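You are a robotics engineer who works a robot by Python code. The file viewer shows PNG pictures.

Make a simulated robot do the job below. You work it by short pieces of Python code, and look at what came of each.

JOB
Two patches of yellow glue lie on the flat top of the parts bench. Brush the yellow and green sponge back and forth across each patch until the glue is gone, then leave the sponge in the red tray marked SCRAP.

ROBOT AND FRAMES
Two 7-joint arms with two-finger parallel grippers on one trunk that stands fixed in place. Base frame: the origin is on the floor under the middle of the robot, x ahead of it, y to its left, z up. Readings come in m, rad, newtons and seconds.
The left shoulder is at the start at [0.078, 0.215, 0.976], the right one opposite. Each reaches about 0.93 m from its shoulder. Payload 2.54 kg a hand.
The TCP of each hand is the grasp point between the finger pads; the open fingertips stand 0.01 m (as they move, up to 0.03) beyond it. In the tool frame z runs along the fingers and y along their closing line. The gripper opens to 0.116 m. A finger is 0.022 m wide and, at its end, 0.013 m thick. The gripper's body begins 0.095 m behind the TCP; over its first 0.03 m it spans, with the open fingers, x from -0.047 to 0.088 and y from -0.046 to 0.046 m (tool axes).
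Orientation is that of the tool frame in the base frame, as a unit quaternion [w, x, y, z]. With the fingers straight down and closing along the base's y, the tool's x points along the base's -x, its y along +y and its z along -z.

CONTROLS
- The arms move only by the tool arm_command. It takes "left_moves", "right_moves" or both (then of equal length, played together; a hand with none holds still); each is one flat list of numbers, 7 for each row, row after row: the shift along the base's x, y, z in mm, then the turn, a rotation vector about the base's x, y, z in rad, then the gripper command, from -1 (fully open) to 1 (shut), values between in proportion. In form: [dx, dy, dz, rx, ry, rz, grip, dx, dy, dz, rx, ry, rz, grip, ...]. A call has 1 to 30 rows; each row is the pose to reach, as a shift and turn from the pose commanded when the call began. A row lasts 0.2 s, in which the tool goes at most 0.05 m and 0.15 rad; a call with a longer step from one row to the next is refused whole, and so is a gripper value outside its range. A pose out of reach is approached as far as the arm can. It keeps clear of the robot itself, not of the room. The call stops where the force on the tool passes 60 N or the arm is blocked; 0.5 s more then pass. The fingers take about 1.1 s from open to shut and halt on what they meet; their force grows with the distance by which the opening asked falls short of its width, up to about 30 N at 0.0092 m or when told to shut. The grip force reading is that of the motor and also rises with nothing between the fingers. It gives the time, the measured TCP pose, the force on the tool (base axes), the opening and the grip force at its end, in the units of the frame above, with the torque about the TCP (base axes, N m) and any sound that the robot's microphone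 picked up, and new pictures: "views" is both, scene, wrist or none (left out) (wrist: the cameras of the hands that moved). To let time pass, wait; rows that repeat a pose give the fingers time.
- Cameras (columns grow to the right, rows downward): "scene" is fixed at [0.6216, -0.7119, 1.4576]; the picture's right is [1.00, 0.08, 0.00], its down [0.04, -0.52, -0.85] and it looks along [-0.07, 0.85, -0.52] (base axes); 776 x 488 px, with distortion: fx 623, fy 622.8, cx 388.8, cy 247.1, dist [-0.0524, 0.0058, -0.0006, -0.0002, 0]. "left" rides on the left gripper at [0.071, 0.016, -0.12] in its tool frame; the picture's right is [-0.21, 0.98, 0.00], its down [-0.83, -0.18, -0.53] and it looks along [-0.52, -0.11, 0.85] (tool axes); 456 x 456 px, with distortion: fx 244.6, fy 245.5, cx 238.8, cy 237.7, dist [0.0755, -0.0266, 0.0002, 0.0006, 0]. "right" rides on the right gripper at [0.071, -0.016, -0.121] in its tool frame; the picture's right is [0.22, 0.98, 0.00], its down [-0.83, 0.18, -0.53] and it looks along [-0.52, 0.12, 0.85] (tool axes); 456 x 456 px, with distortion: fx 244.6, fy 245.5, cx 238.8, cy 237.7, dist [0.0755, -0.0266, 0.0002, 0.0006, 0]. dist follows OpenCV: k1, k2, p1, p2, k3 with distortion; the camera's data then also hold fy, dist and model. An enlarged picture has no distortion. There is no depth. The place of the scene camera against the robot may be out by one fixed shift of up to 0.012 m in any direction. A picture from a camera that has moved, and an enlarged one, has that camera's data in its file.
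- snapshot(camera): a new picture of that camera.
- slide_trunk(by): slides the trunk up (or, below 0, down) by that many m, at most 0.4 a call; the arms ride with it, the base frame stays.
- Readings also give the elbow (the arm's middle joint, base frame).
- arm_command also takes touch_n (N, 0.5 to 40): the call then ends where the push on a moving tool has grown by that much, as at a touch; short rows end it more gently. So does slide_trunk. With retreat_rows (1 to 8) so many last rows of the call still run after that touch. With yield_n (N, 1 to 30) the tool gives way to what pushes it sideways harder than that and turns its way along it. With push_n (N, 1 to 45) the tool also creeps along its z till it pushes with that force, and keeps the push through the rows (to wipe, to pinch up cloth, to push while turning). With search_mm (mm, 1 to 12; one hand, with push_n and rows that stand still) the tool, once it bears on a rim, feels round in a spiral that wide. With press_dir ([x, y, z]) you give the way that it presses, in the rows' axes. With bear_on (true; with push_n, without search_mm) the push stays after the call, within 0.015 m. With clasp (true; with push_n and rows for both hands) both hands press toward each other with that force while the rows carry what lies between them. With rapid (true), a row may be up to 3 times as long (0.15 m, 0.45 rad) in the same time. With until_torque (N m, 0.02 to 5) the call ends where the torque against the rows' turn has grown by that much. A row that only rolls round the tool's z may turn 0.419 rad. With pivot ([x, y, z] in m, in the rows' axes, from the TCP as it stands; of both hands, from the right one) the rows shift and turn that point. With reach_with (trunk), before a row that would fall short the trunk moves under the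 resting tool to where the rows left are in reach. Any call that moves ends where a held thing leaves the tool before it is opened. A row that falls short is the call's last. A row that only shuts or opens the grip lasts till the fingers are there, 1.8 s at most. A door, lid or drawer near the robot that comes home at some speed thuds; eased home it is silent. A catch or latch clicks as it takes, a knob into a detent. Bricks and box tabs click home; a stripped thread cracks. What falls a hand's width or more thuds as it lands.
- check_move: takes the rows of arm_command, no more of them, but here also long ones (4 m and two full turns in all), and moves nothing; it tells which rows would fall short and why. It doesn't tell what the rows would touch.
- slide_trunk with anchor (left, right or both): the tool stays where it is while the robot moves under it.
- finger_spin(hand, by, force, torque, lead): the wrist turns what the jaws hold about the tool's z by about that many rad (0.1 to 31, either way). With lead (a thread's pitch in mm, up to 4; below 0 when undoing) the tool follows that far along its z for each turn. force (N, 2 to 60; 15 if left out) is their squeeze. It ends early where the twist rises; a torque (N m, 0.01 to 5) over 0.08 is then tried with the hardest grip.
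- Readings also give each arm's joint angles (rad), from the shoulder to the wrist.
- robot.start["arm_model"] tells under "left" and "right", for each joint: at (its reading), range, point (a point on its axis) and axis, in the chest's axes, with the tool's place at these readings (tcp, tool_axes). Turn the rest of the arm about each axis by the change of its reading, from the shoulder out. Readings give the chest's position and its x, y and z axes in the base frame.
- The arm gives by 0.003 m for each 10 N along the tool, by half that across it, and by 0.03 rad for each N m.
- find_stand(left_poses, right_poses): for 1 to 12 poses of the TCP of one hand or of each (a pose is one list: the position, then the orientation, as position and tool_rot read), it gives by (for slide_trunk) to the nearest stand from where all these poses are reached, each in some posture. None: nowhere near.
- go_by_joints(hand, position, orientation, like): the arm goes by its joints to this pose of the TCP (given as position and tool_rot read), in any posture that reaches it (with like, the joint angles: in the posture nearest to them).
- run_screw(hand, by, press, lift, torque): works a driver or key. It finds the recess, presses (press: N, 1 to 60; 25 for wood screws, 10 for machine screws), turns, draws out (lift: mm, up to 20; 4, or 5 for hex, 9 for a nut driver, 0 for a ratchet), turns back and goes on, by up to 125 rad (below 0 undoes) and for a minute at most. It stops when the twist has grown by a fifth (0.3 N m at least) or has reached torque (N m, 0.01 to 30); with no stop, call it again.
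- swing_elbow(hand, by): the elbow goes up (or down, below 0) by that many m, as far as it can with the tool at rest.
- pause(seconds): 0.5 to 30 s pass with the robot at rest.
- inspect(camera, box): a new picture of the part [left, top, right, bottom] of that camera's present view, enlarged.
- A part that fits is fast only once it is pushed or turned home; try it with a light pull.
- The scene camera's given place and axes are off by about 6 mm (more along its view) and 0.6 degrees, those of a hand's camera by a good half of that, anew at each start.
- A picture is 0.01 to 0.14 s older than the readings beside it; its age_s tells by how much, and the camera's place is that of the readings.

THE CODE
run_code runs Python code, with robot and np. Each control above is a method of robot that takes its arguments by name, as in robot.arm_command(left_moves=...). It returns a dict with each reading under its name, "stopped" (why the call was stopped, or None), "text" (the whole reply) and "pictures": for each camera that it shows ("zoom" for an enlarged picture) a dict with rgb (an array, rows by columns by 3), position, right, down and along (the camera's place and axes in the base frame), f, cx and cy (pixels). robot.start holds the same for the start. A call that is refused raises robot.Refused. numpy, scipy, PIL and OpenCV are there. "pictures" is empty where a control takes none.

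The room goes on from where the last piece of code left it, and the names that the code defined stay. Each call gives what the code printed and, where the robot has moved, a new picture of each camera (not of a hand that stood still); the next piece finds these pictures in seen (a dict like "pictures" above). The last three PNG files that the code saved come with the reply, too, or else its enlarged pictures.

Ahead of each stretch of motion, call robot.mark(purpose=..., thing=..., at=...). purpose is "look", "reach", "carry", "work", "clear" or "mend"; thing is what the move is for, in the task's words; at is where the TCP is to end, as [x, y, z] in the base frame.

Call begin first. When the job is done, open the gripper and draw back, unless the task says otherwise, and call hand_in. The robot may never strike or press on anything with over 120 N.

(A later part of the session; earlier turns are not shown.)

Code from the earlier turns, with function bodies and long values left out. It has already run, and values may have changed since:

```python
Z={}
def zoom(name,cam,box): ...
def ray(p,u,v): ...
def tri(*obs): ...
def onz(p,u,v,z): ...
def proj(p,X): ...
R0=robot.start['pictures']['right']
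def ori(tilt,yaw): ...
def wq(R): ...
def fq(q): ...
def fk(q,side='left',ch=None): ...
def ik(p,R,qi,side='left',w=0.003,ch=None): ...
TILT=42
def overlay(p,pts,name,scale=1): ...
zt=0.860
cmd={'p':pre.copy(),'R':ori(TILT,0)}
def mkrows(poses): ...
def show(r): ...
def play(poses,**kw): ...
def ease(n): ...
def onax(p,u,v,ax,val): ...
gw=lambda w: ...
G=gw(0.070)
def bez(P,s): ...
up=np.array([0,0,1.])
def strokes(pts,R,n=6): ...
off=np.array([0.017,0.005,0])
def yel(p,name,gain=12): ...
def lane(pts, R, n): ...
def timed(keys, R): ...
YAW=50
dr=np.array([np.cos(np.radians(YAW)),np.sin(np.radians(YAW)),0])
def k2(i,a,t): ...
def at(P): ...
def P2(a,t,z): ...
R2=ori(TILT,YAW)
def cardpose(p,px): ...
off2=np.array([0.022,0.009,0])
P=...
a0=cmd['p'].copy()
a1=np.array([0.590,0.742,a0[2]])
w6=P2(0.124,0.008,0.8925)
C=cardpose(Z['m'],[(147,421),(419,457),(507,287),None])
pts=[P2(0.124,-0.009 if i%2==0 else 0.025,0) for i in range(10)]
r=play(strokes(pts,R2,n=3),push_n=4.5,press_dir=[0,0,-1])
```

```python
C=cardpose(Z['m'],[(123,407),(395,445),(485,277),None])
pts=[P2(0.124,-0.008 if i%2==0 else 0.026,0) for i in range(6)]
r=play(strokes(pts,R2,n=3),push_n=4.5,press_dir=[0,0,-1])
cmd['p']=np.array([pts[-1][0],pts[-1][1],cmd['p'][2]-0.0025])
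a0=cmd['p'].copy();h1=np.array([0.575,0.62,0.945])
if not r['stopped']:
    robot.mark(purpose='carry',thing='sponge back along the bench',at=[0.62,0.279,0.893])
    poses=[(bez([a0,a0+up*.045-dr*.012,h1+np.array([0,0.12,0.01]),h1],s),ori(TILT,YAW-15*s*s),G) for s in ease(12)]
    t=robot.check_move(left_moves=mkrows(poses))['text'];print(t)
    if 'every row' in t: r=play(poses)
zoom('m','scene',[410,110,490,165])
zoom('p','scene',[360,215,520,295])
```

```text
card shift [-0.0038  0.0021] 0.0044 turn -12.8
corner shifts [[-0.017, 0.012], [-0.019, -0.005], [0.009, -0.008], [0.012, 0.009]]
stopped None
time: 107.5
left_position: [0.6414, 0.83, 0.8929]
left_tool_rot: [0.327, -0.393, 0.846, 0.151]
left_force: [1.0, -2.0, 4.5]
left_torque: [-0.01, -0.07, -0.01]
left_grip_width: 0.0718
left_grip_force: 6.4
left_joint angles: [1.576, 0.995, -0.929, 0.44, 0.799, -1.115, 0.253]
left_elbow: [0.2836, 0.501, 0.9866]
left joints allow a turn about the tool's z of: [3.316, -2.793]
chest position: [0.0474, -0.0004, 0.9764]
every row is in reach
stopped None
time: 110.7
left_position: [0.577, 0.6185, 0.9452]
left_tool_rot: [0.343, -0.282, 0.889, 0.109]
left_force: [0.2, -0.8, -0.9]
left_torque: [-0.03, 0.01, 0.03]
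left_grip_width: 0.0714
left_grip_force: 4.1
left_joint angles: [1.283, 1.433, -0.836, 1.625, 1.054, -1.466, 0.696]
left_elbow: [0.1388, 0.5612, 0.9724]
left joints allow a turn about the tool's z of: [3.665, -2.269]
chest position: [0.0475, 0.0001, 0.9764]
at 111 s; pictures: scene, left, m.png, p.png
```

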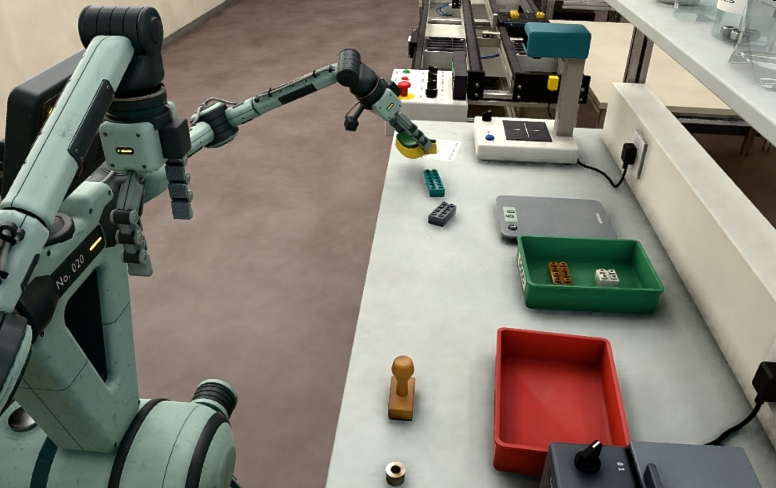

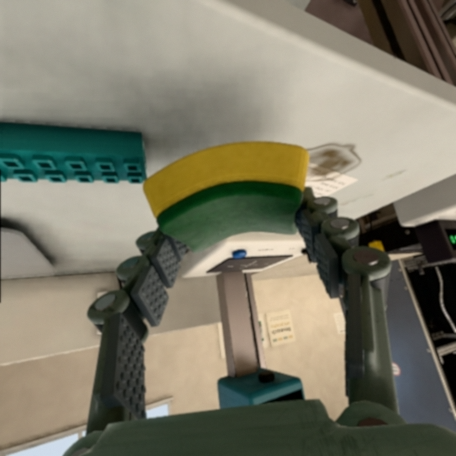

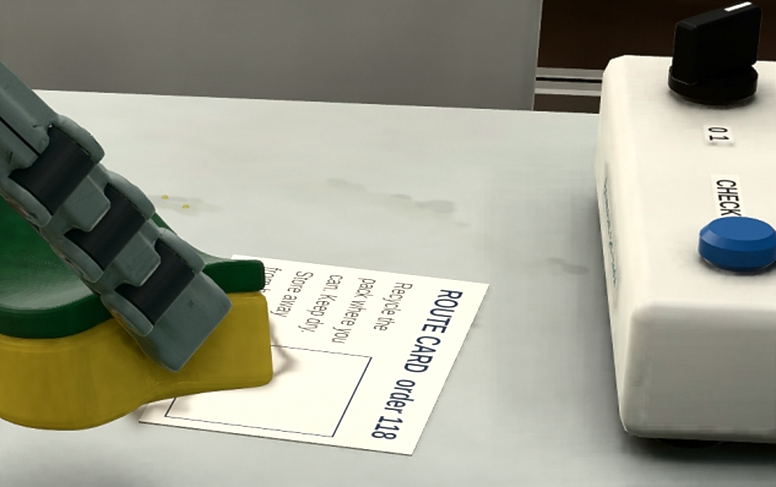

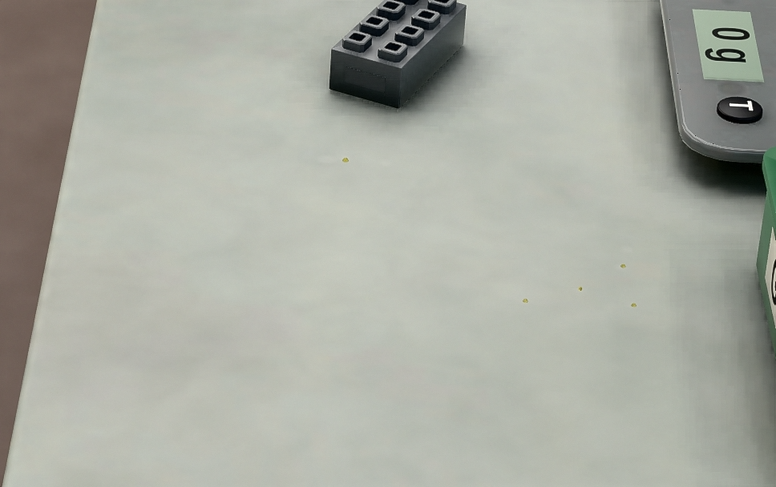

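```python
C=cardpose(Z['m'],[(137,421),(412,455),(489,284),(233,255)])
Ps=[onz(Z['m'],*q,zt+.001)+off2 for q in [(165,197),(185,206)]];print(Ps,at(Ps))
print([onz(Z['p'],*q,zt)+off for q in [(346,160),(525,301),(581,289),(623,266),(633,305)]])
zoom('s','scene',[415,122,475,160])
zoom('t','left',[295,125,395,225])
```

```text
card shift [-0.0016 -0.0054] 0.0056 turn -10.7
corner shifts [[-0.012, 0.003], [-0.014, -0.011], [0.009, -0.013], [0.011, 0.001]]
[array([0.607 , 0.8556, 0.861 ]), array([0.6132, 0.8487, 0.861 ])] [(0.12, 0.064), (0.118, 0.055)]
[array([0.6336, 0.307 , 0.86  ]), array([0.7007, 0.2122, 0.86  ]), array([0.7211, 0.2219, 0.86  ]), array([0.7372, 0.2389, 0.86  ]), array([0.7394, 0.2129, 0.86  ])]
at 111 s; pictures: s.png, t.png
```

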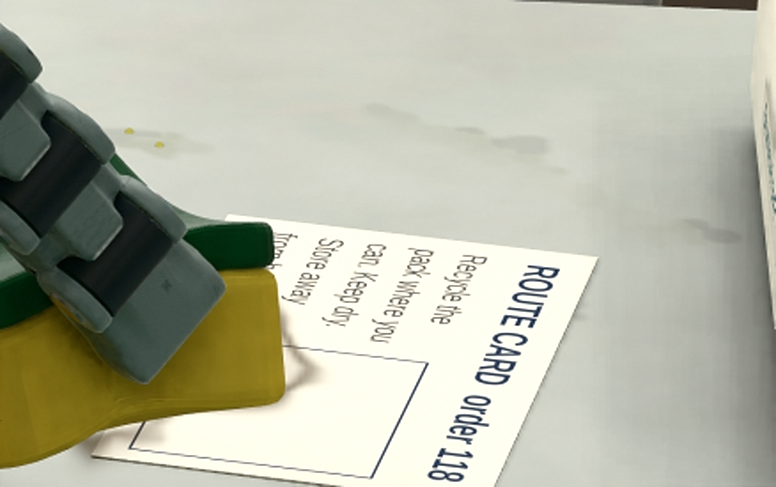

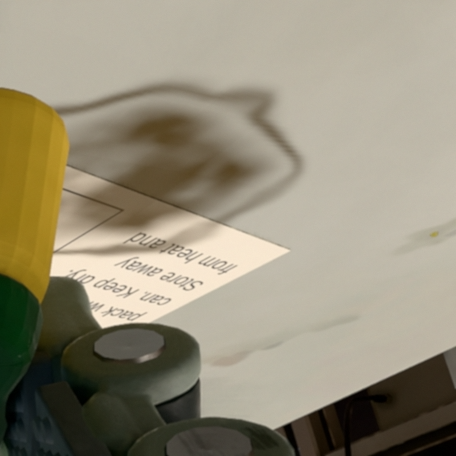

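```python
cmd['p']=np.array([0.576,0.619,0.9445])
a0=cmd['p'].copy();w7=P2(0.108,0.088,0.8925)
robot.mark(purpose='work',thing='far patch of yellow glue',at=w7.tolist())
poses=[(bez([a0,a0+np.array([0,0.1,0]),w7+up*.045,w7],s),ori(TILT,YAW-15*(1-s)**2),G) for s in ease(11)]
t=robot.check_move(left_moves=mkrows(poses))['text'];print(t,w7)
if 'every row' in t:
    r=play(poses)
    if not r['stopped']:
        pts=[P2(0.108,0.052 if i%2==0 else 0.088,0) for i in range(10)]
        r=play(strokes(pts,R2,n=3),push_n=4.5,press_dir=[0,0,-1])
        cmd['p']=np.array([pts[-1][0],pts[-1][1],cmd['p'][2]-0.0025])
zoom('d2','scene',[380,110,490,185])
```

```text
every row is in reach [0.58144384 0.8618862  0.8925    ]
stopped None
time: 113.2
left_position: [0.5808, 0.8579, 0.8951]
left_tool_rot: [0.326, -0.395, 0.845, 0.151]
left_force: [0.7, -1.5, 2.5]
left_torque: [-0.02, 0.0, 0.02]
left_grip_width: 0.0719
left_grip_force: 6.0
left_joint angles: [1.452, 1.182, -0.85, 0.66, 0.866, -1.178, 0.253]
left_elbow: [0.2245, 0.5321, 0.9723]
left joints allow a turn about the tool's z of: [3.316, -2.793]
chest position: [0.0474, -0.0003, 0.9761]
stopped None
time: 119.9
left_position: [0.5818, 0.8581, 0.8918]
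left_tool_rot: [0.328, -0.394, 0.845, 0.15]
left_force: [1.4, -1.8, 4.5]
left_torque: [0.02, -0.1, -0.04]
left_grip_width: 0.0719
left_grip_force: 6.6
left_joint angles: [1.408, 1.176, -0.778, 0.67, 0.834, -1.183, 0.25]
left_elbow: [0.2245, 0.5308, 0.9656]
left joints allow a turn about the tool's z of: [3.316, -2.793]
chest position: [0.0474, -0.0004, 0.9761]
at 120 s; pictures: scene, left, d2.png
```

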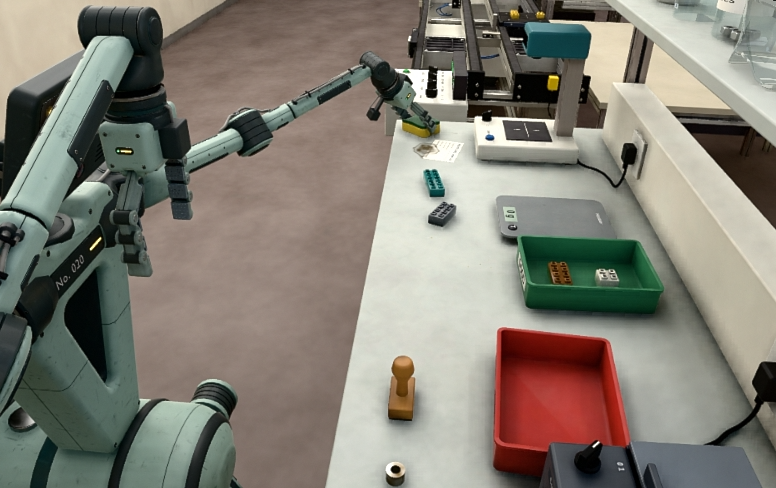

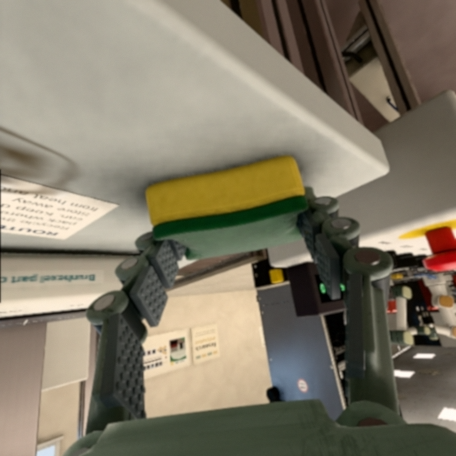

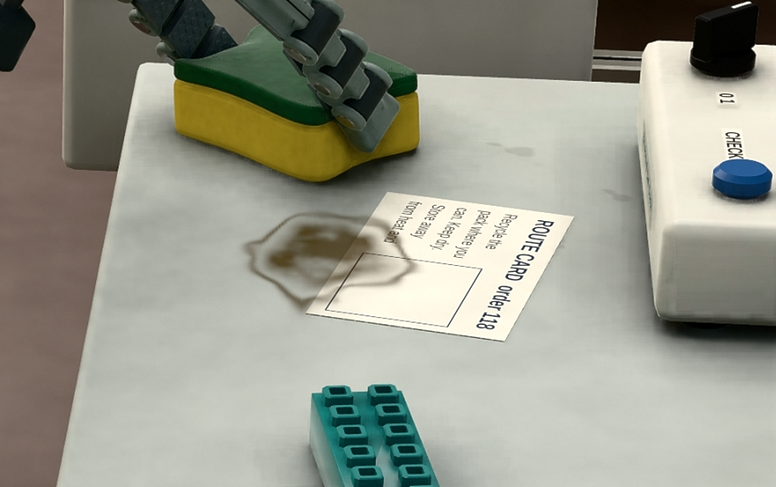

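```python
C=cardpose(Z['d2'],[(306,313),(504,341),(574,216),(387,192)])
a0=cmd['p'].copy();w8=np.array([0.604,0.277,0.8925])
robot.mark(purpose='carry',thing='sponge to the last specks of the near patch',at=w8.tolist())
n=24
ss=[0.3*e+0.7*(i+1)/n for i,e in enumerate(ease(n))]
poses=[(bez([a0,a0+up*.09+np.array([0,-0.03,0]),w8+up*.14,w8],s),ori(TILT,YAW*(1-(3*s*s-2*s**3))),G) for s in ss]
print(max(np.linalg.norm(poses[i+1][0]-poses[i][0]) for i in range(n-1)))
t=robot.check_move(left_moves=mkrows(poses))['text'];print(t)
if 'every row' in t: r=play(poses)
zoom('d2','scene',[380,110,490,185])
zoom('p','scene',[360,195,520,295])
```

```text
card shift [ 0.0021 -0.0108] 0.011 turn -12.9
corner shifts [[-0.011, -0.001], [-0.013, -0.018], [0.015, -0.021], [0.018, -0.004]]
0.041781703887322226
every row is in reach
stopped None
time: 125.6
left_position: [0.6016, 0.2729, 0.8955]
left_tool_rot: [0.362, -0.001, 0.932, 0.001]
left_force: [0.1, 0.2, 3.0]
left_torque: [0.05, -0.04, 0.01]
left_grip_width: 0.0717
left_grip_force: 6.4
left_joint angles: [1.21, 1.063, -0.84, 2.087, 1.03, -1.546, 0.845]
left_elbow: [0.2527, 0.5115, 0.9232]
left joints allow a turn about the tool's z of: [3.84, -2.618]
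chest position: [0.0484, -0.0003, 0.9739]
at 126 s; pictures: scene, left, d2.png, p.png
```

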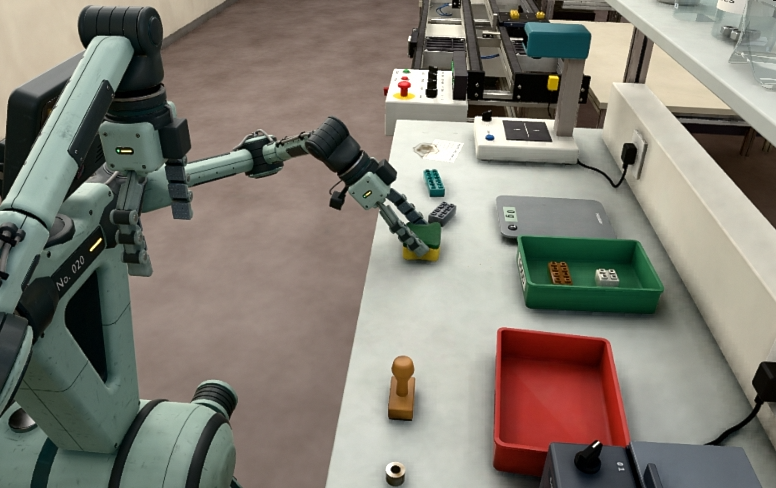

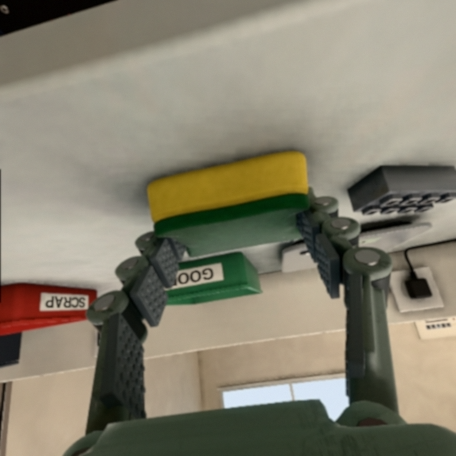

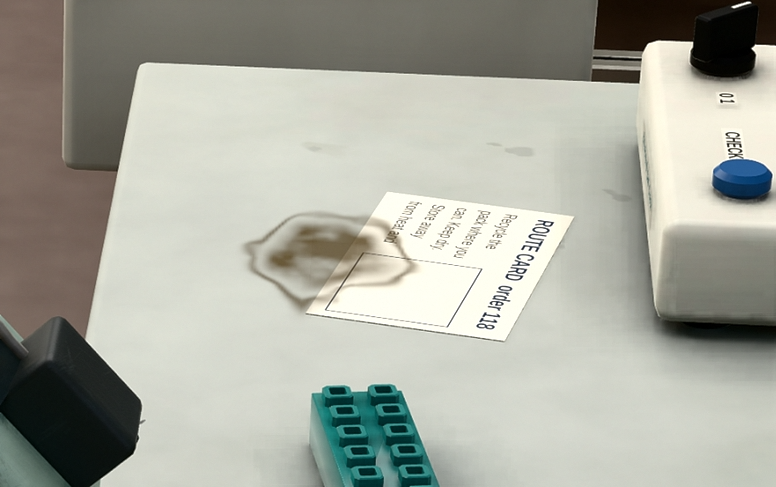

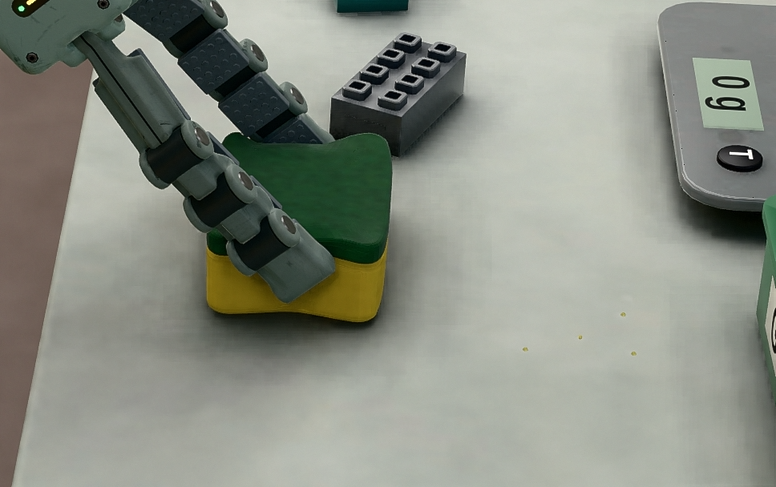

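```python
R1_=ori(TILT,0)
robot.mark(purpose='work',thing='near patch of yellow glue',at=[0.711,0.198,0.893])
pts=[(0.643 if i%2==0 else 0.605,0.279) for i in range(9)]
r=play(strokes(pts,R1_,n=3),push_n=4.5,press_dir=[0,0,-1])
cmd['p']=np.array([pts[-1][0],pts[-1][1],cmd['p'][2]-0.0025])
a0=cmd['p'].copy();w9=np.array([0.711,0.246,0.8925])
if not r['stopped']:
    r=play([(bez([a0,a0+up*.03,w9+up*.03,w9],s),R1_,G) for s in ease(6)])
if not r['stopped']:
    pts=[(0.711,0.198 if i%2==0 else 0.246) for i in range(9)]
    r=play(strokes(pts,R1_,n=3),push_n=4.5,press_dir=[0,0,-1])
    cmd['p']=np.array([pts[-1][0],pts[-1][1],cmd['p'][2]-0.0025])
zoom('p','scene',[360,195,520,295])
```

```text
stopped None
time: 132.2
left_position: [0.6391, 0.2731, 0.8931]
left_tool_rot: [0.36, -0.002, 0.933, 0.0]
left_force: [-1.0, -0.4, 3.9]
left_torque: [0.01, 0.01, -0.01]
left_grip_width: 0.0717
left_grip_force: 6.7
left_joint angles: [1.196, 0.974, -0.82, 1.955, 0.979, -1.539, 0.766]
left_elbow: [0.277, 0.494, 0.9103]
left joints allow a turn about the tool's z of: [3.84, -2.793]
chest position: [0.0482, -0.0003, 0.9739]
stopped None
time: 133.8
left_position: [0.7084, 0.2394, 0.8959]
left_tool_rot: [0.361, -0.001, 0.933, 0.001]
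left_force: [-0.8, -0.4, 3.7]
left_torque: [-0.03, 0.02, -0.01]
left_grip_width: 0.0717
left_grip_force: 6.1
left_joint angles: [1.272, 0.768, -0.88, 1.712, 0.883, -1.525, 0.705]
left_elbow: [0.3317, 0.4484, 0.9102]
left joints allow a turn about the tool's z of: [3.84, -3.491]
chest position: [0.0483, -0.0003, 0.9739]
stopped None
time: 139.8
left_position: [0.709, 0.1929, 0.8933]
left_tool_rot: [0.36, -0.001, 0.933, 0.001]
left_force: [-0.5, 2.2, 4.2]
left_torque: [0.11, -0.03, 0.02]
left_grip_width: 0.0717
left_grip_force: 6.0
left_joint angles: [1.257, 0.651, -0.866, 1.71, 0.801, -1.593, 0.756]
left_elbow: [0.3567, 0.4149, 0.9002]
left joints allow a turn about the tool's z of: [4.014, -3.316]
chest position: [0.0482, -0.0002, 0.9739]
at 140 s; pictures: scene, left, p.png
```

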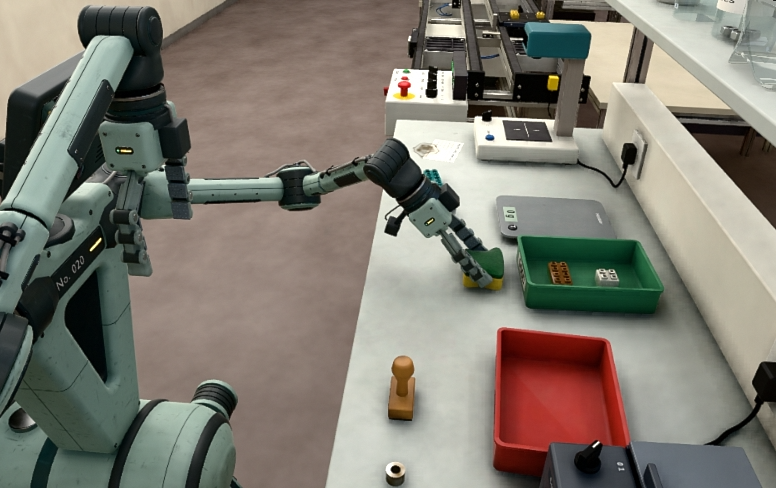

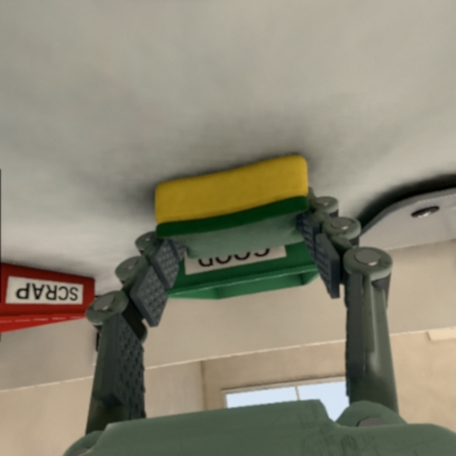

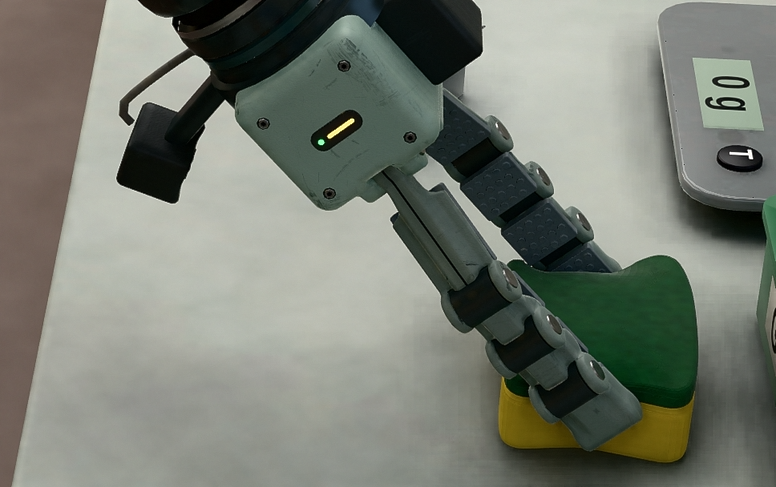

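```python
print('stamp knob',tri((Z['i'],258,170),(Z['c'],299,331)),onz(Z['i'],258,170,0.925))
cmd['p']=np.array([0.710,0.193,0.8905])
a0=cmd['p'].copy();YT=-14;place=np.array([0.786,-0.125,0.901]);h2=np.array([0.775,-0.118,0.955])
robot.mark(purpose='carry',thing='sponge to the red tray marked SCRAP',at=place.tolist())
poses=[(bez([a0,a0+up*.10,h2+np.array([-0.02,0.04,0.05]),h2],s),ori(TILT,YT*(3*s*s-2*s**3)),G) for s in ease(16)]
print([p[0].round(3).tolist() for p in poses])
t=robot.check_move(left_moves=mkrows(poses+[(place,ori(TILT,YT),G)]))['text'];print(t)
if 'every row' in t: r=play(poses)
zoom('p','scene',[360,195,520,295])
zoom('u','scene',[380,240,660,470])
```

```text
stamp knob (array([ 0.5932, -0.1265,  0.9301]), [0.0063, 0.0063]) [ 0.6078 -0.1225  0.925 ]
[[0.71, 0.193, 0.893], [0.71, 0.192, 0.902], [0.711, 0.188, 0.914], [0.713, 0.177, 0.929], [0.716, 0.158, 0.945], [0.721, 0.13, 0.959], [0.727, 0.094, 0.971], [0.735, 0.053, 0.979], [0.743, 0.01, 0.983], [0.751, -0.03, 0.982], [0.759, -0.063, 0.979], [0.765, -0.087, 0.973], [0.769, -0.103, 0.966], [0.773, -0.112, 0.96], [0.774, -0.117, 0.956], [0.775, -0.118, 0.955]]
every row is in reach
stopped None
time: 143.9
left_position: [0.7736, -0.1188, 0.9551]
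left_tool_rot: [0.355, 0.115, 0.927, -0.043]
left_force: [-0.4, 0.0, 0.4]
left_torque: [-0.02, 0.0, 0.03]
left_grip_width: 0.0712
left_grip_force: 4.0
left_joint angles: [1.571, -0.119, -0.984, 0.911, 0.738, -1.435, 0.62]
left_elbow: [0.4235, 0.1574, 0.9898]
left joints allow a turn about the tool's z of: [3.665, -2.618]
chest position: [0.048, 0.0007, 0.9755]
at 144 s; pictures: scene, left, p.png, u.png
```

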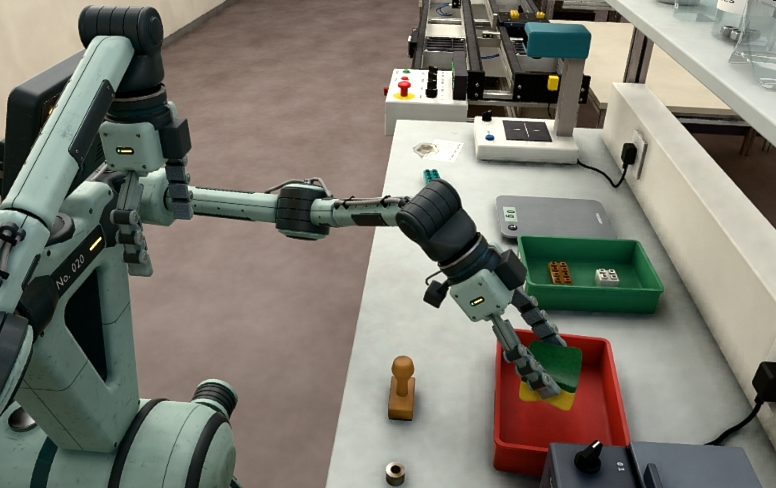

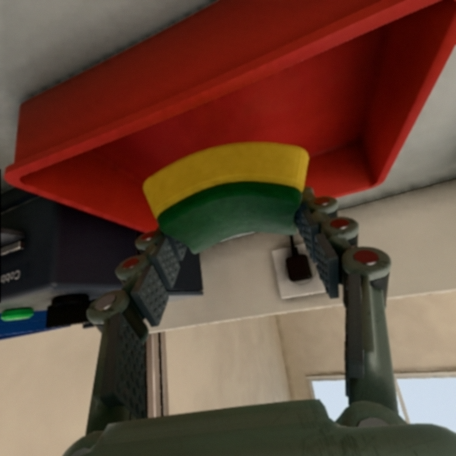

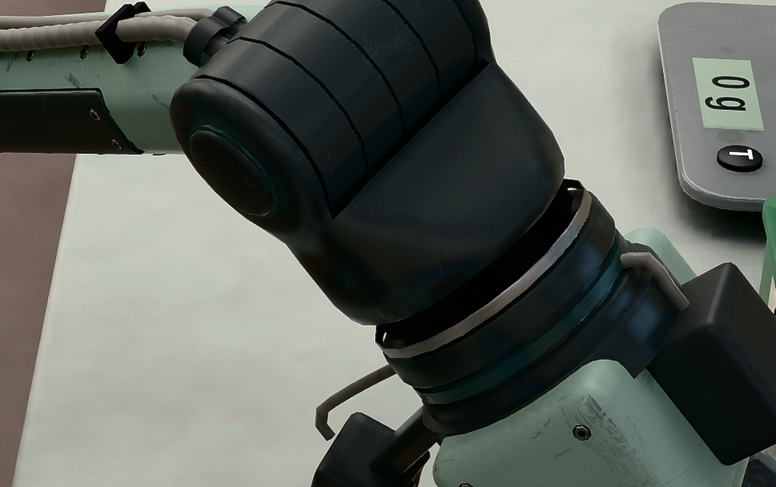

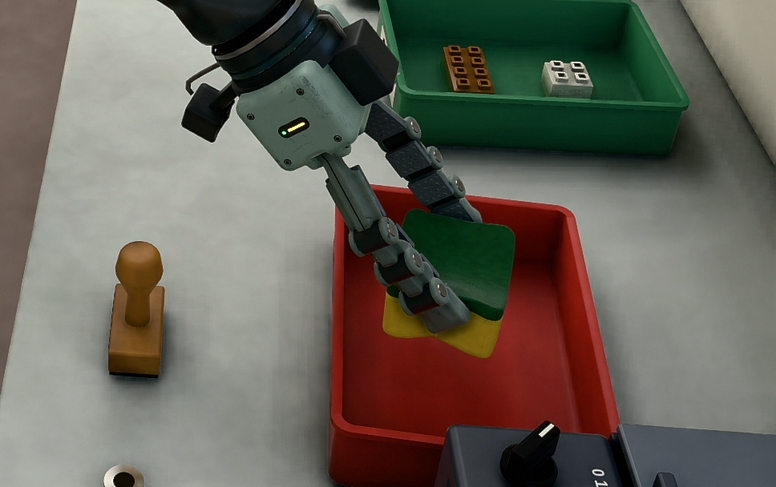

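```python
L8=seen['left']
print([onz(L8,*q,0.908) for q in [(20,179),(130,133),(440,5),(376,181),(452,40),(135,230),(320,195)]])
print([proj(R0,q).round() for q in [(0.72,0.22,zt),(0.634,0.307,zt),(0.72,0.15,zt)]])
zoom('v','right',[280,315,370,405])
zoom('w','right',[320,270,420,370])
```

```text
[array([ 0.7235, -0.2277,  0.908 ]), array([ 0.7274, -0.1508,  0.908 ]), array([ 0.7391, -0.0216,  0.908 ]), array([ 0.8811, -0.0274,  0.908 ]), array([ 0.7575, -0.0127,  0.908 ]), array([ 0.8263, -0.2477,  0.908 ]), array([ 0.8752, -0.0735,  0.908 ])]
[array([340., 351.]), array([394., 334.]), array([311., 347.])]
at 144 s; pictures: v.png, w.png
```

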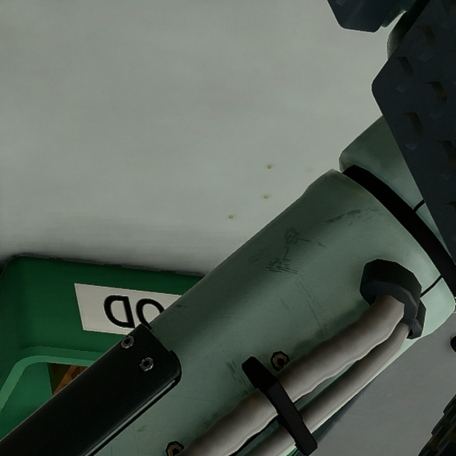

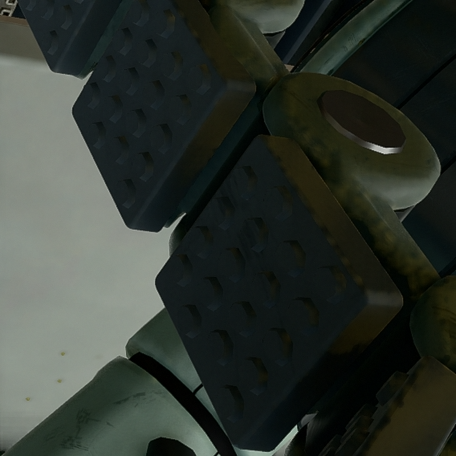

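```python
print([onz(Z['v'],*q,zt+.001) for q in [(269,167),(265,197),(231,217)]])
a0=cmd['p'].copy();w9=np.array([0.711,0.243,0.894])
robot.mark(purpose='mend',thing='last specks of the near patch of glue',at=[0.711,0.11,0.895])
poses=[(bez([a0,a0+np.array([-0.02,0.04,0.04]),w9+up*.09,w9],s),ori(TILT,YT*(1-(3*s*s-2*s**3))),G) for s in [0.6*e+0.4*(i+1)/16 for i,e in enumerate(ease(16))]]
t=robot.check_move(left_moves=mkrows(poses))['text'];print(t)
if 'every row' in t:
    r=play(poses)
    if not r['stopped']:
        robot.mark(purpose='work',thing='near patch of yellow glue',at=[0.711,0.168,0.895])
        pts=[(0.711,0.168 if i%2==0 else 0.243) for i in range(7)]
        r=play(strokes(pts,R1_,n=4),push_n=3,press_dir=[0,0,-1])
        cmd['p']=np.array([pts[-1][0],pts[-1][1],cmd['p'][2]-0.002])
zoom('p','scene',[400,215,540,315])
zoom('v','right',[280,315,370,405])
```

```text
[array([0.7063, 0.1968, 0.861 ]), array([0.7281, 0.2044, 0.861 ]), array([0.7462, 0.1951, 0.861 ])]
every row is in reach
stopped None
time: 147.5
left_position: [0.7103, 0.2427, 0.8956]
left_tool_rot: [0.36, -0.002, 0.933, 0.001]
left_force: [-0.4, -0.8, 2.7]
left_torque: [-0.02, -0.02, 0.01]
left_grip_width: 0.072
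left_grip_force: 6.4
left_joint angles: [1.223, 0.742, -0.808, 1.707, 0.85, -1.552, 0.668]
left_elbow: [0.3321, 0.4404, 0.8986]
left joints allow a turn about the tool's z of: [3.84, -3.491]
chest position: [0.0479, 0.0002, 0.978]
stopped None
time: 153.8
left_position: [0.7107, 0.1684, 0.8949]
left_tool_rot: [0.359, -0.001, 0.933, 0.003]
left_force: [0.5, 1.4, 1.8]
left_torque: [0.05, -0.01, 0.0]
left_grip_width: 0.0716
left_grip_force: 6.0
left_joint angles: [1.23, 0.565, -0.819, 1.7, 0.733, -1.651, 0.75]
left_elbow: [0.368, 0.3882, 0.8899]
left joints allow a turn about the tool's z of: [4.014, -3.142]
chest position: [0.048, 0.0003, 0.978]
at 154 s; pictures: scene, left, p.png, v.png
```

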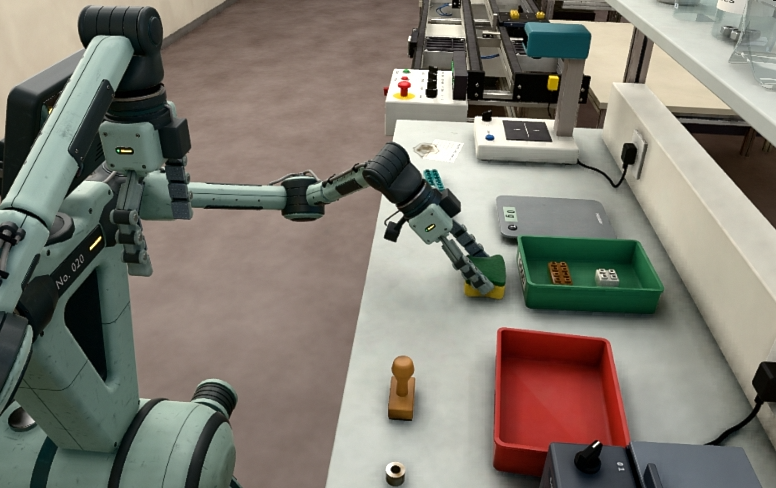

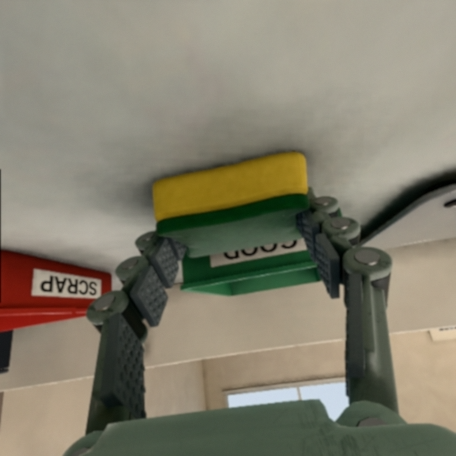

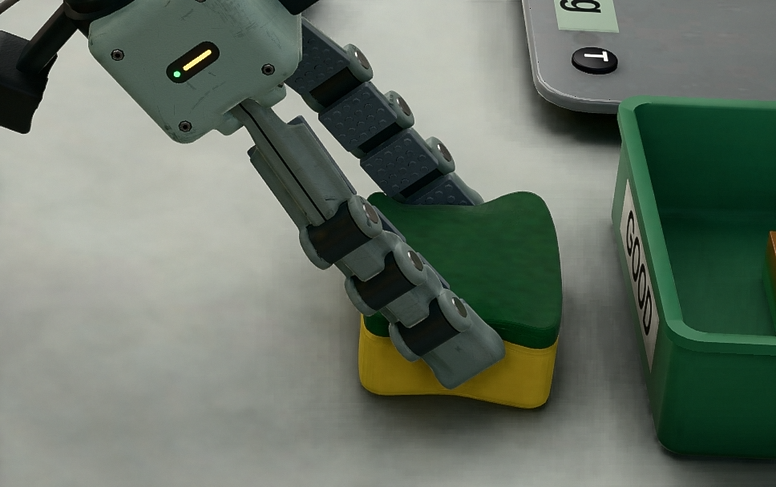

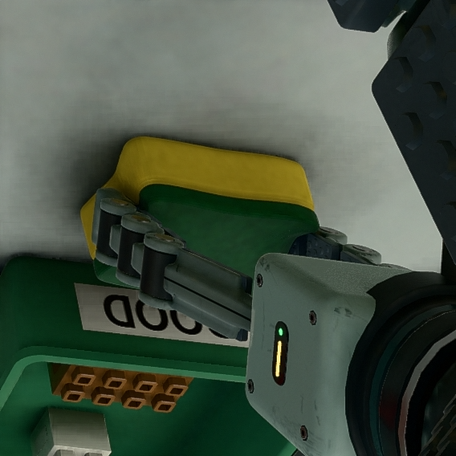

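```python
a0=cmd['p'].copy();h3=np.array([0.716,0.150,0.975])
robot.mark(purpose='carry',thing='sponge to the red tray marked SCRAP',at=place.tolist())
r=play([(bez([a0,a0+up*.06,h3],s),R1_,G) for s in ease(5)])
zoom('p','scene',[400,215,540,315])
zoom('v','right',[280,315,370,405])
```

```text
stopped None
time: 155.7
left_position: [0.7146, 0.15, 0.9761]
left_tool_rot: [0.358, -0.001, 0.934, 0.001]
left_force: [-0.1, 0.0, 0.0]
left_torque: [0.01, 0.01, -0.02]
left_grip_width: 0.0713
left_grip_force: 4.6
left_joint angles: [1.4, 0.464, -0.792, 1.578, 0.777, -1.765, 0.71]
left_elbow: [0.3947, 0.3603, 0.9367]
left joints allow a turn about the tool's z of: [3.84, -3.142]
chest position: [0.0482, 0.0003, 0.9779]
at 156 s; pictures: scene, left, p.png, v.png
```

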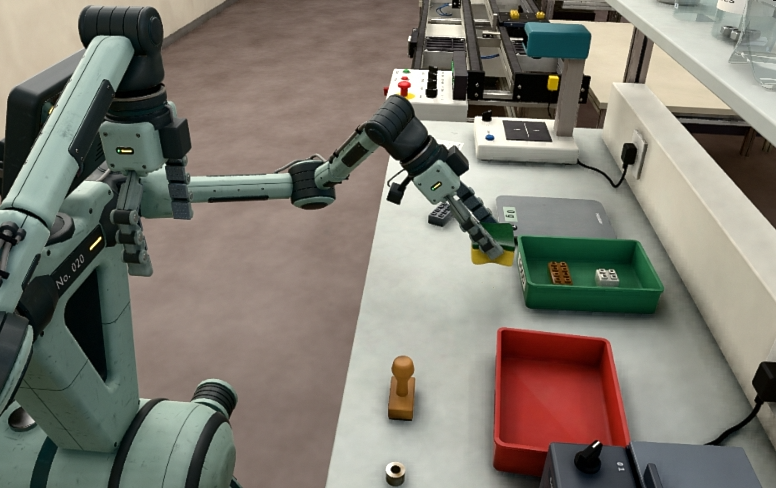

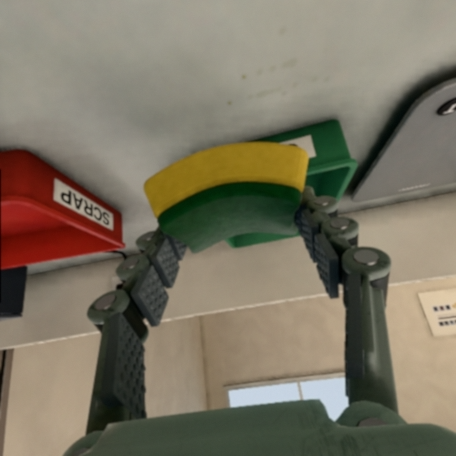

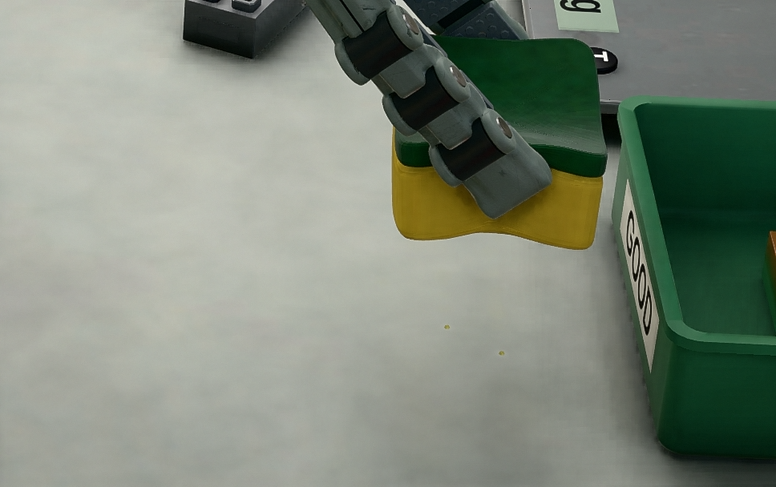

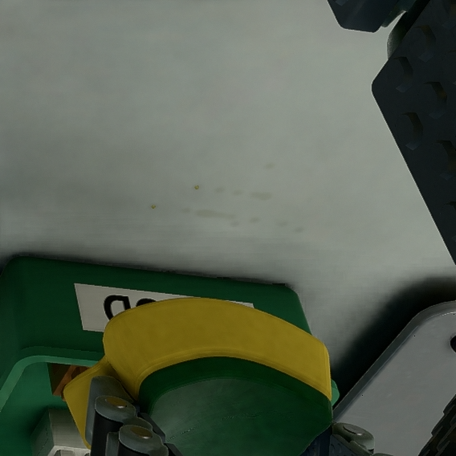

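```python
sp=[onz(Z['p'],*q,zt+.001)+off for q in [(447,327),(501,353)]];print(sp,[onz(seen['left'],*q,zt) for q in [(245,76),(229,103)]])
yy=float((sp[0][1]+sp[1][1])/2-0.026)
a0=cmd['p'].copy();wA=np.array([0.725,yy,0.8925])
robot.mark(purpose='work',thing='near patch of yellow glue',at=[0.684,yy,0.893])
r=play([(bez([a0,wA+up*.04,wA],s),R1_,G) for s in ease(5)])
if not r['stopped']:
    pts=[(0.684 if i%2==0 else 0.725,yy) for i in range(9)]
    r=play(strokes(pts,R1_,n=3),push_n=5,press_dir=[0,0,-1])
    cmd['p']=np.array([pts[-1][0],pts[-1][1],cmd['p'][2]-0.0025])
if not r['stopped']:
    a0=cmd['p'].copy();h3=np.array([0.695,0.120,0.975])
    robot.mark(purpose='carry',thing='sponge to the red tray marked SCRAP',at=place.tolist())
    r=play([(bez([a0,a0+up*.06,h3],s),R1_,G) for s in ease(5)])
zoom('p','scene',[400,215,540,315])
zoom('v','right',[280,315,370,405])
```

```text
[array([0.7227, 0.1652, 0.861 ]), array([0.7404, 0.1511, 0.861 ])] [array([0.723 , 0.1705, 0.86  ]), array([0.7421, 0.1549, 0.86  ])]
stopped None
time: 157.2
left_position: [0.7221, 0.1321, 0.8962]
left_tool_rot: [0.36, 0.0, 0.933, 0.0]
left_force: [0.0, 0.1, 2.0]
left_torque: [0.0, -0.01, 0.02]
left_grip_width: 0.0715
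left_grip_force: 5.3
left_joint angles: [1.271, 0.476, -0.862, 1.627, 0.7, -1.648, 0.777]
left_elbow: [0.3871, 0.3582, 0.8933]
left joints allow a turn about the tool's z of: [4.014, -3.142]
chest position: [0.048, 0.0001, 0.9754]
stopped None
time: 163.3
left_position: [0.6818, 0.1332, 0.8928]
left_tool_rot: [0.362, -0.001, 0.932, -0.001]
left_force: [2.4, 0.4, 3.7]
left_torque: [-0.02, -0.13, 0.01]
left_grip_width: 0.0715
left_grip_force: 6.1
left_joint angles: [1.197, 0.508, -0.81, 1.792, 0.679, -1.733, 0.826]
left_elbow: [0.3743, 0.3735, 0.8755]
left joints allow a turn about the tool's z of: [4.189, -3.142]
chest position: [0.0479, 0.0001, 0.9754]
stopped None
time: 164.7
left_position: [0.6943, 0.12, 0.9742]
left_tool_rot: [0.359, 0.0, 0.933, 0.001]
left_force: [0.1, 0.0, -0.8]
left_torque: [-0.01, -0.01, -0.02]
left_grip_width: 0.0711
left_grip_force: 3.9
left_joint angles: [1.377, 0.408, -0.775, 1.648, 0.731, -1.836, 0.768]
left_elbow: [0.4019, 0.3401, 0.9255]
left joints allow a turn about the tool's z of: [4.014, -2.443]
chest position: [0.0482, 0.0002, 0.9754]
at 165 s; pictures: scene, left, p.png, v.png
```

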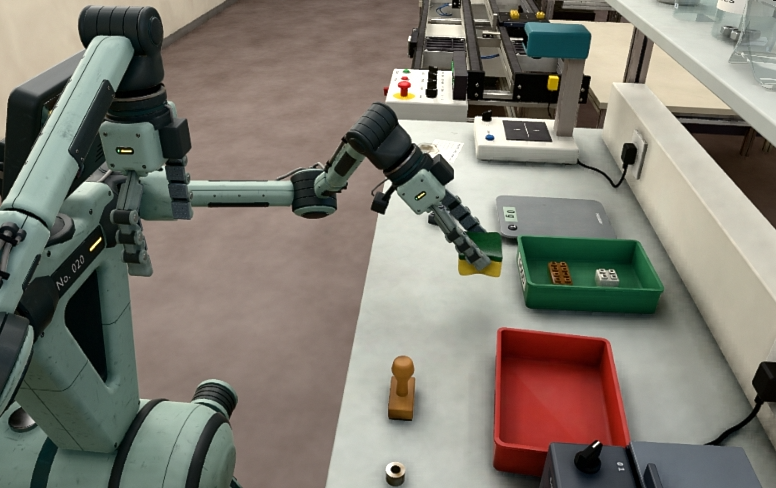

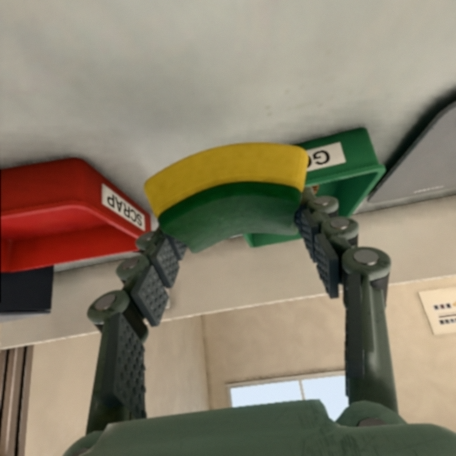

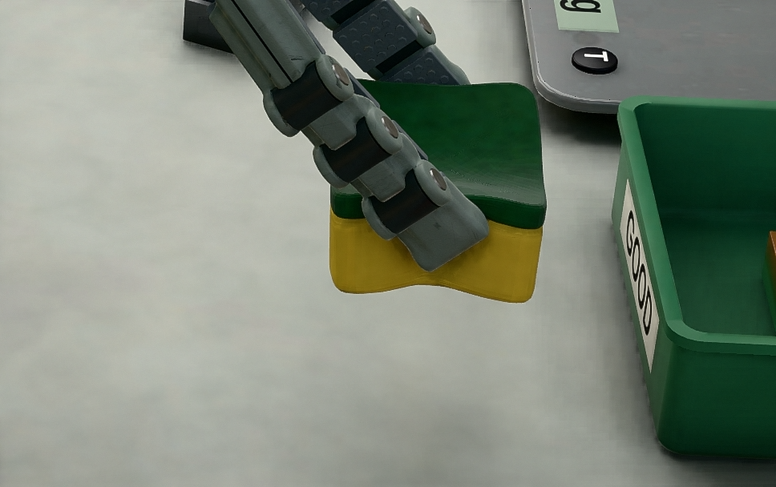

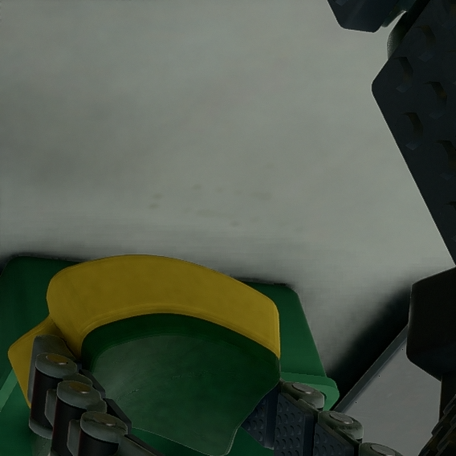

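```python
cmd['p']=np.array([0.695,0.120,0.974])
a0=cmd['p'].copy();YT=-17;place=np.array([0.793,-0.118,0.902])
robot.mark(purpose='carry',thing='sponge to the red tray marked SCRAP',at=place.tolist())
poses=[(bez([a0,a0+np.array([0.04,-0.12,0.01]),place+up*.10,place],s),ori(TILT,YT*(1-(1-s)**2)),G) for s in ease(14)]
print([p[0].round(3).tolist() for p in poses])
t=robot.check_move(left_moves=mkrows(poses))['text'];print(t)
if 'every row' in t: r=play(poses)
zoom('u','scene',[380,240,660,470])
```

```text
[[0.697, 0.115, 0.974], [0.701, 0.102, 0.976], [0.709, 0.081, 0.977], [0.719, 0.053, 0.98], [0.732, 0.021, 0.982], [0.745, -0.012, 0.982], [0.759, -0.044, 0.979], [0.771, -0.071, 0.973], [0.781, -0.092, 0.961], [0.787, -0.106, 0.947], [0.791, -0.114, 0.931], [0.793, -0.117, 0.916], [0.793, -0.118, 0.906], [0.793, -0.118, 0.902]]
every row is in reach
stopped None
time: 168.1
left_position: [0.7894, -0.117, 0.9033]
left_tool_rot: [0.355, 0.139, 0.923, -0.051]
left_force: [0.8, 0.4, 2.3]
left_torque: [-0.04, -0.03, 0.03]
left_grip_width: 0.0717
left_grip_force: 5.4
left_joint angles: [1.471, -0.115, -0.949, 0.894, 0.681, -1.347, 0.532]
left_elbow: [0.4215, 0.1606, 0.9514]
left joints allow a turn about the tool's z of: [3.665, -2.793]
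chest position: [0.0495, -0.001, 0.9741]
at 168 s; pictures: scene, left, u.png
```

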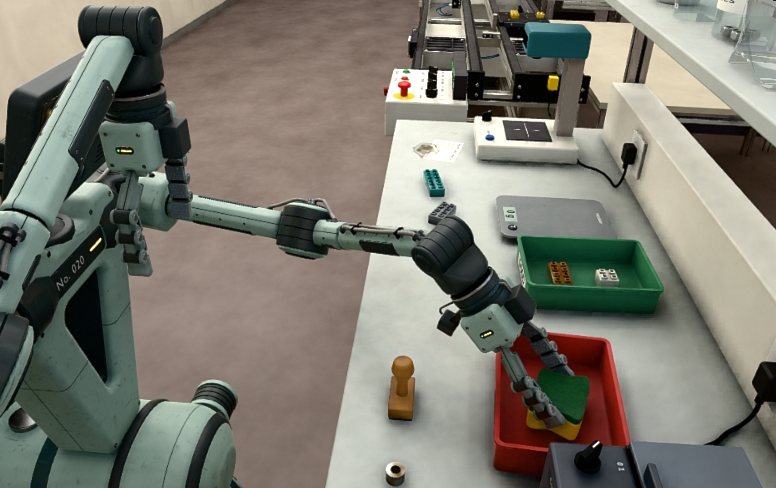

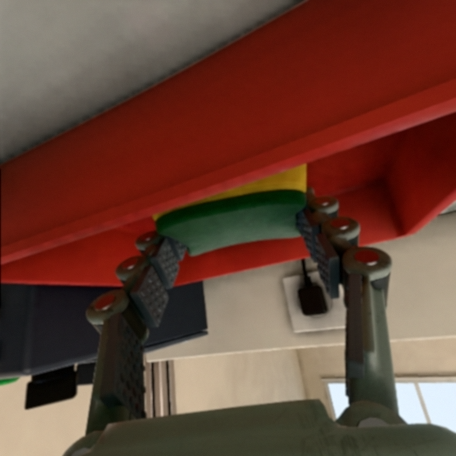

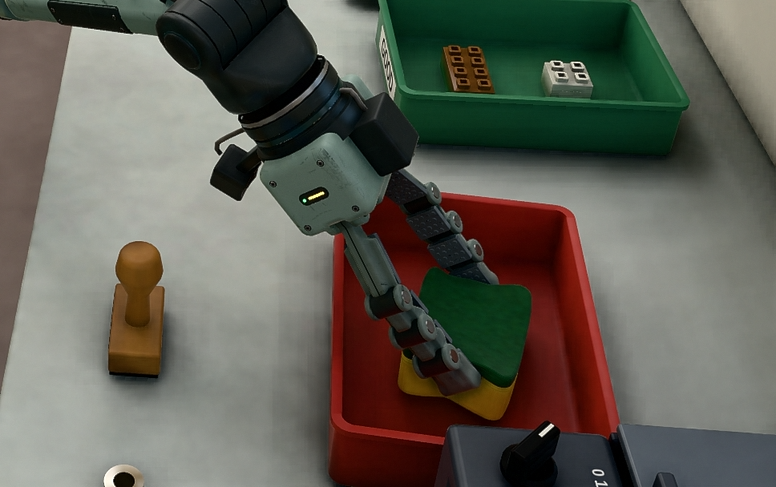

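```python
end=np.array([0.67,-0.03,1.09])
robot.mark(purpose='clear',thing='sponge in the red tray marked SCRAP',at=end.tolist())
poses=[(place,ori(TILT,YT),gw(0.106))]+[(bez([place,place+up*.11,end],s),ori(TILT,YT),gw(0.106) if s<0.25 else -1) for s in ease(9)]
t=robot.check_move(left_moves=mkrows(poses))['text'];print(t)
if 'every row' in t: r=play(poses)
zoom('u','scene',[320,100,776,488])
zoom('p','scene',[360,215,530,320])
zoom('d2','scene',[380,110,490,185])
```

```text
every row is in reach
stopped None
time: 171.2
left_position: [0.6656, -0.0299, 1.0904]
left_tool_rot: [0.356, 0.139, 0.923, -0.051]
left_force: [0.4, -0.2, 0.6]
left_torque: [-0.01, 0.0, -0.01]
left_grip_width: 0.1157
left_grip_force: 0.1
left_joint angles: [1.649, 0.094, -0.761, 1.368, 0.855, -1.854, 0.625]
left_elbow: [0.4253, 0.232, 1.0163]
left joints allow a turn about the tool's z of: [3.665, -2.443]
chest position: [0.0473, -0.0002, 0.9766]
at 171 s; pictures: scene, left, u.png, p.png, d2.png
```

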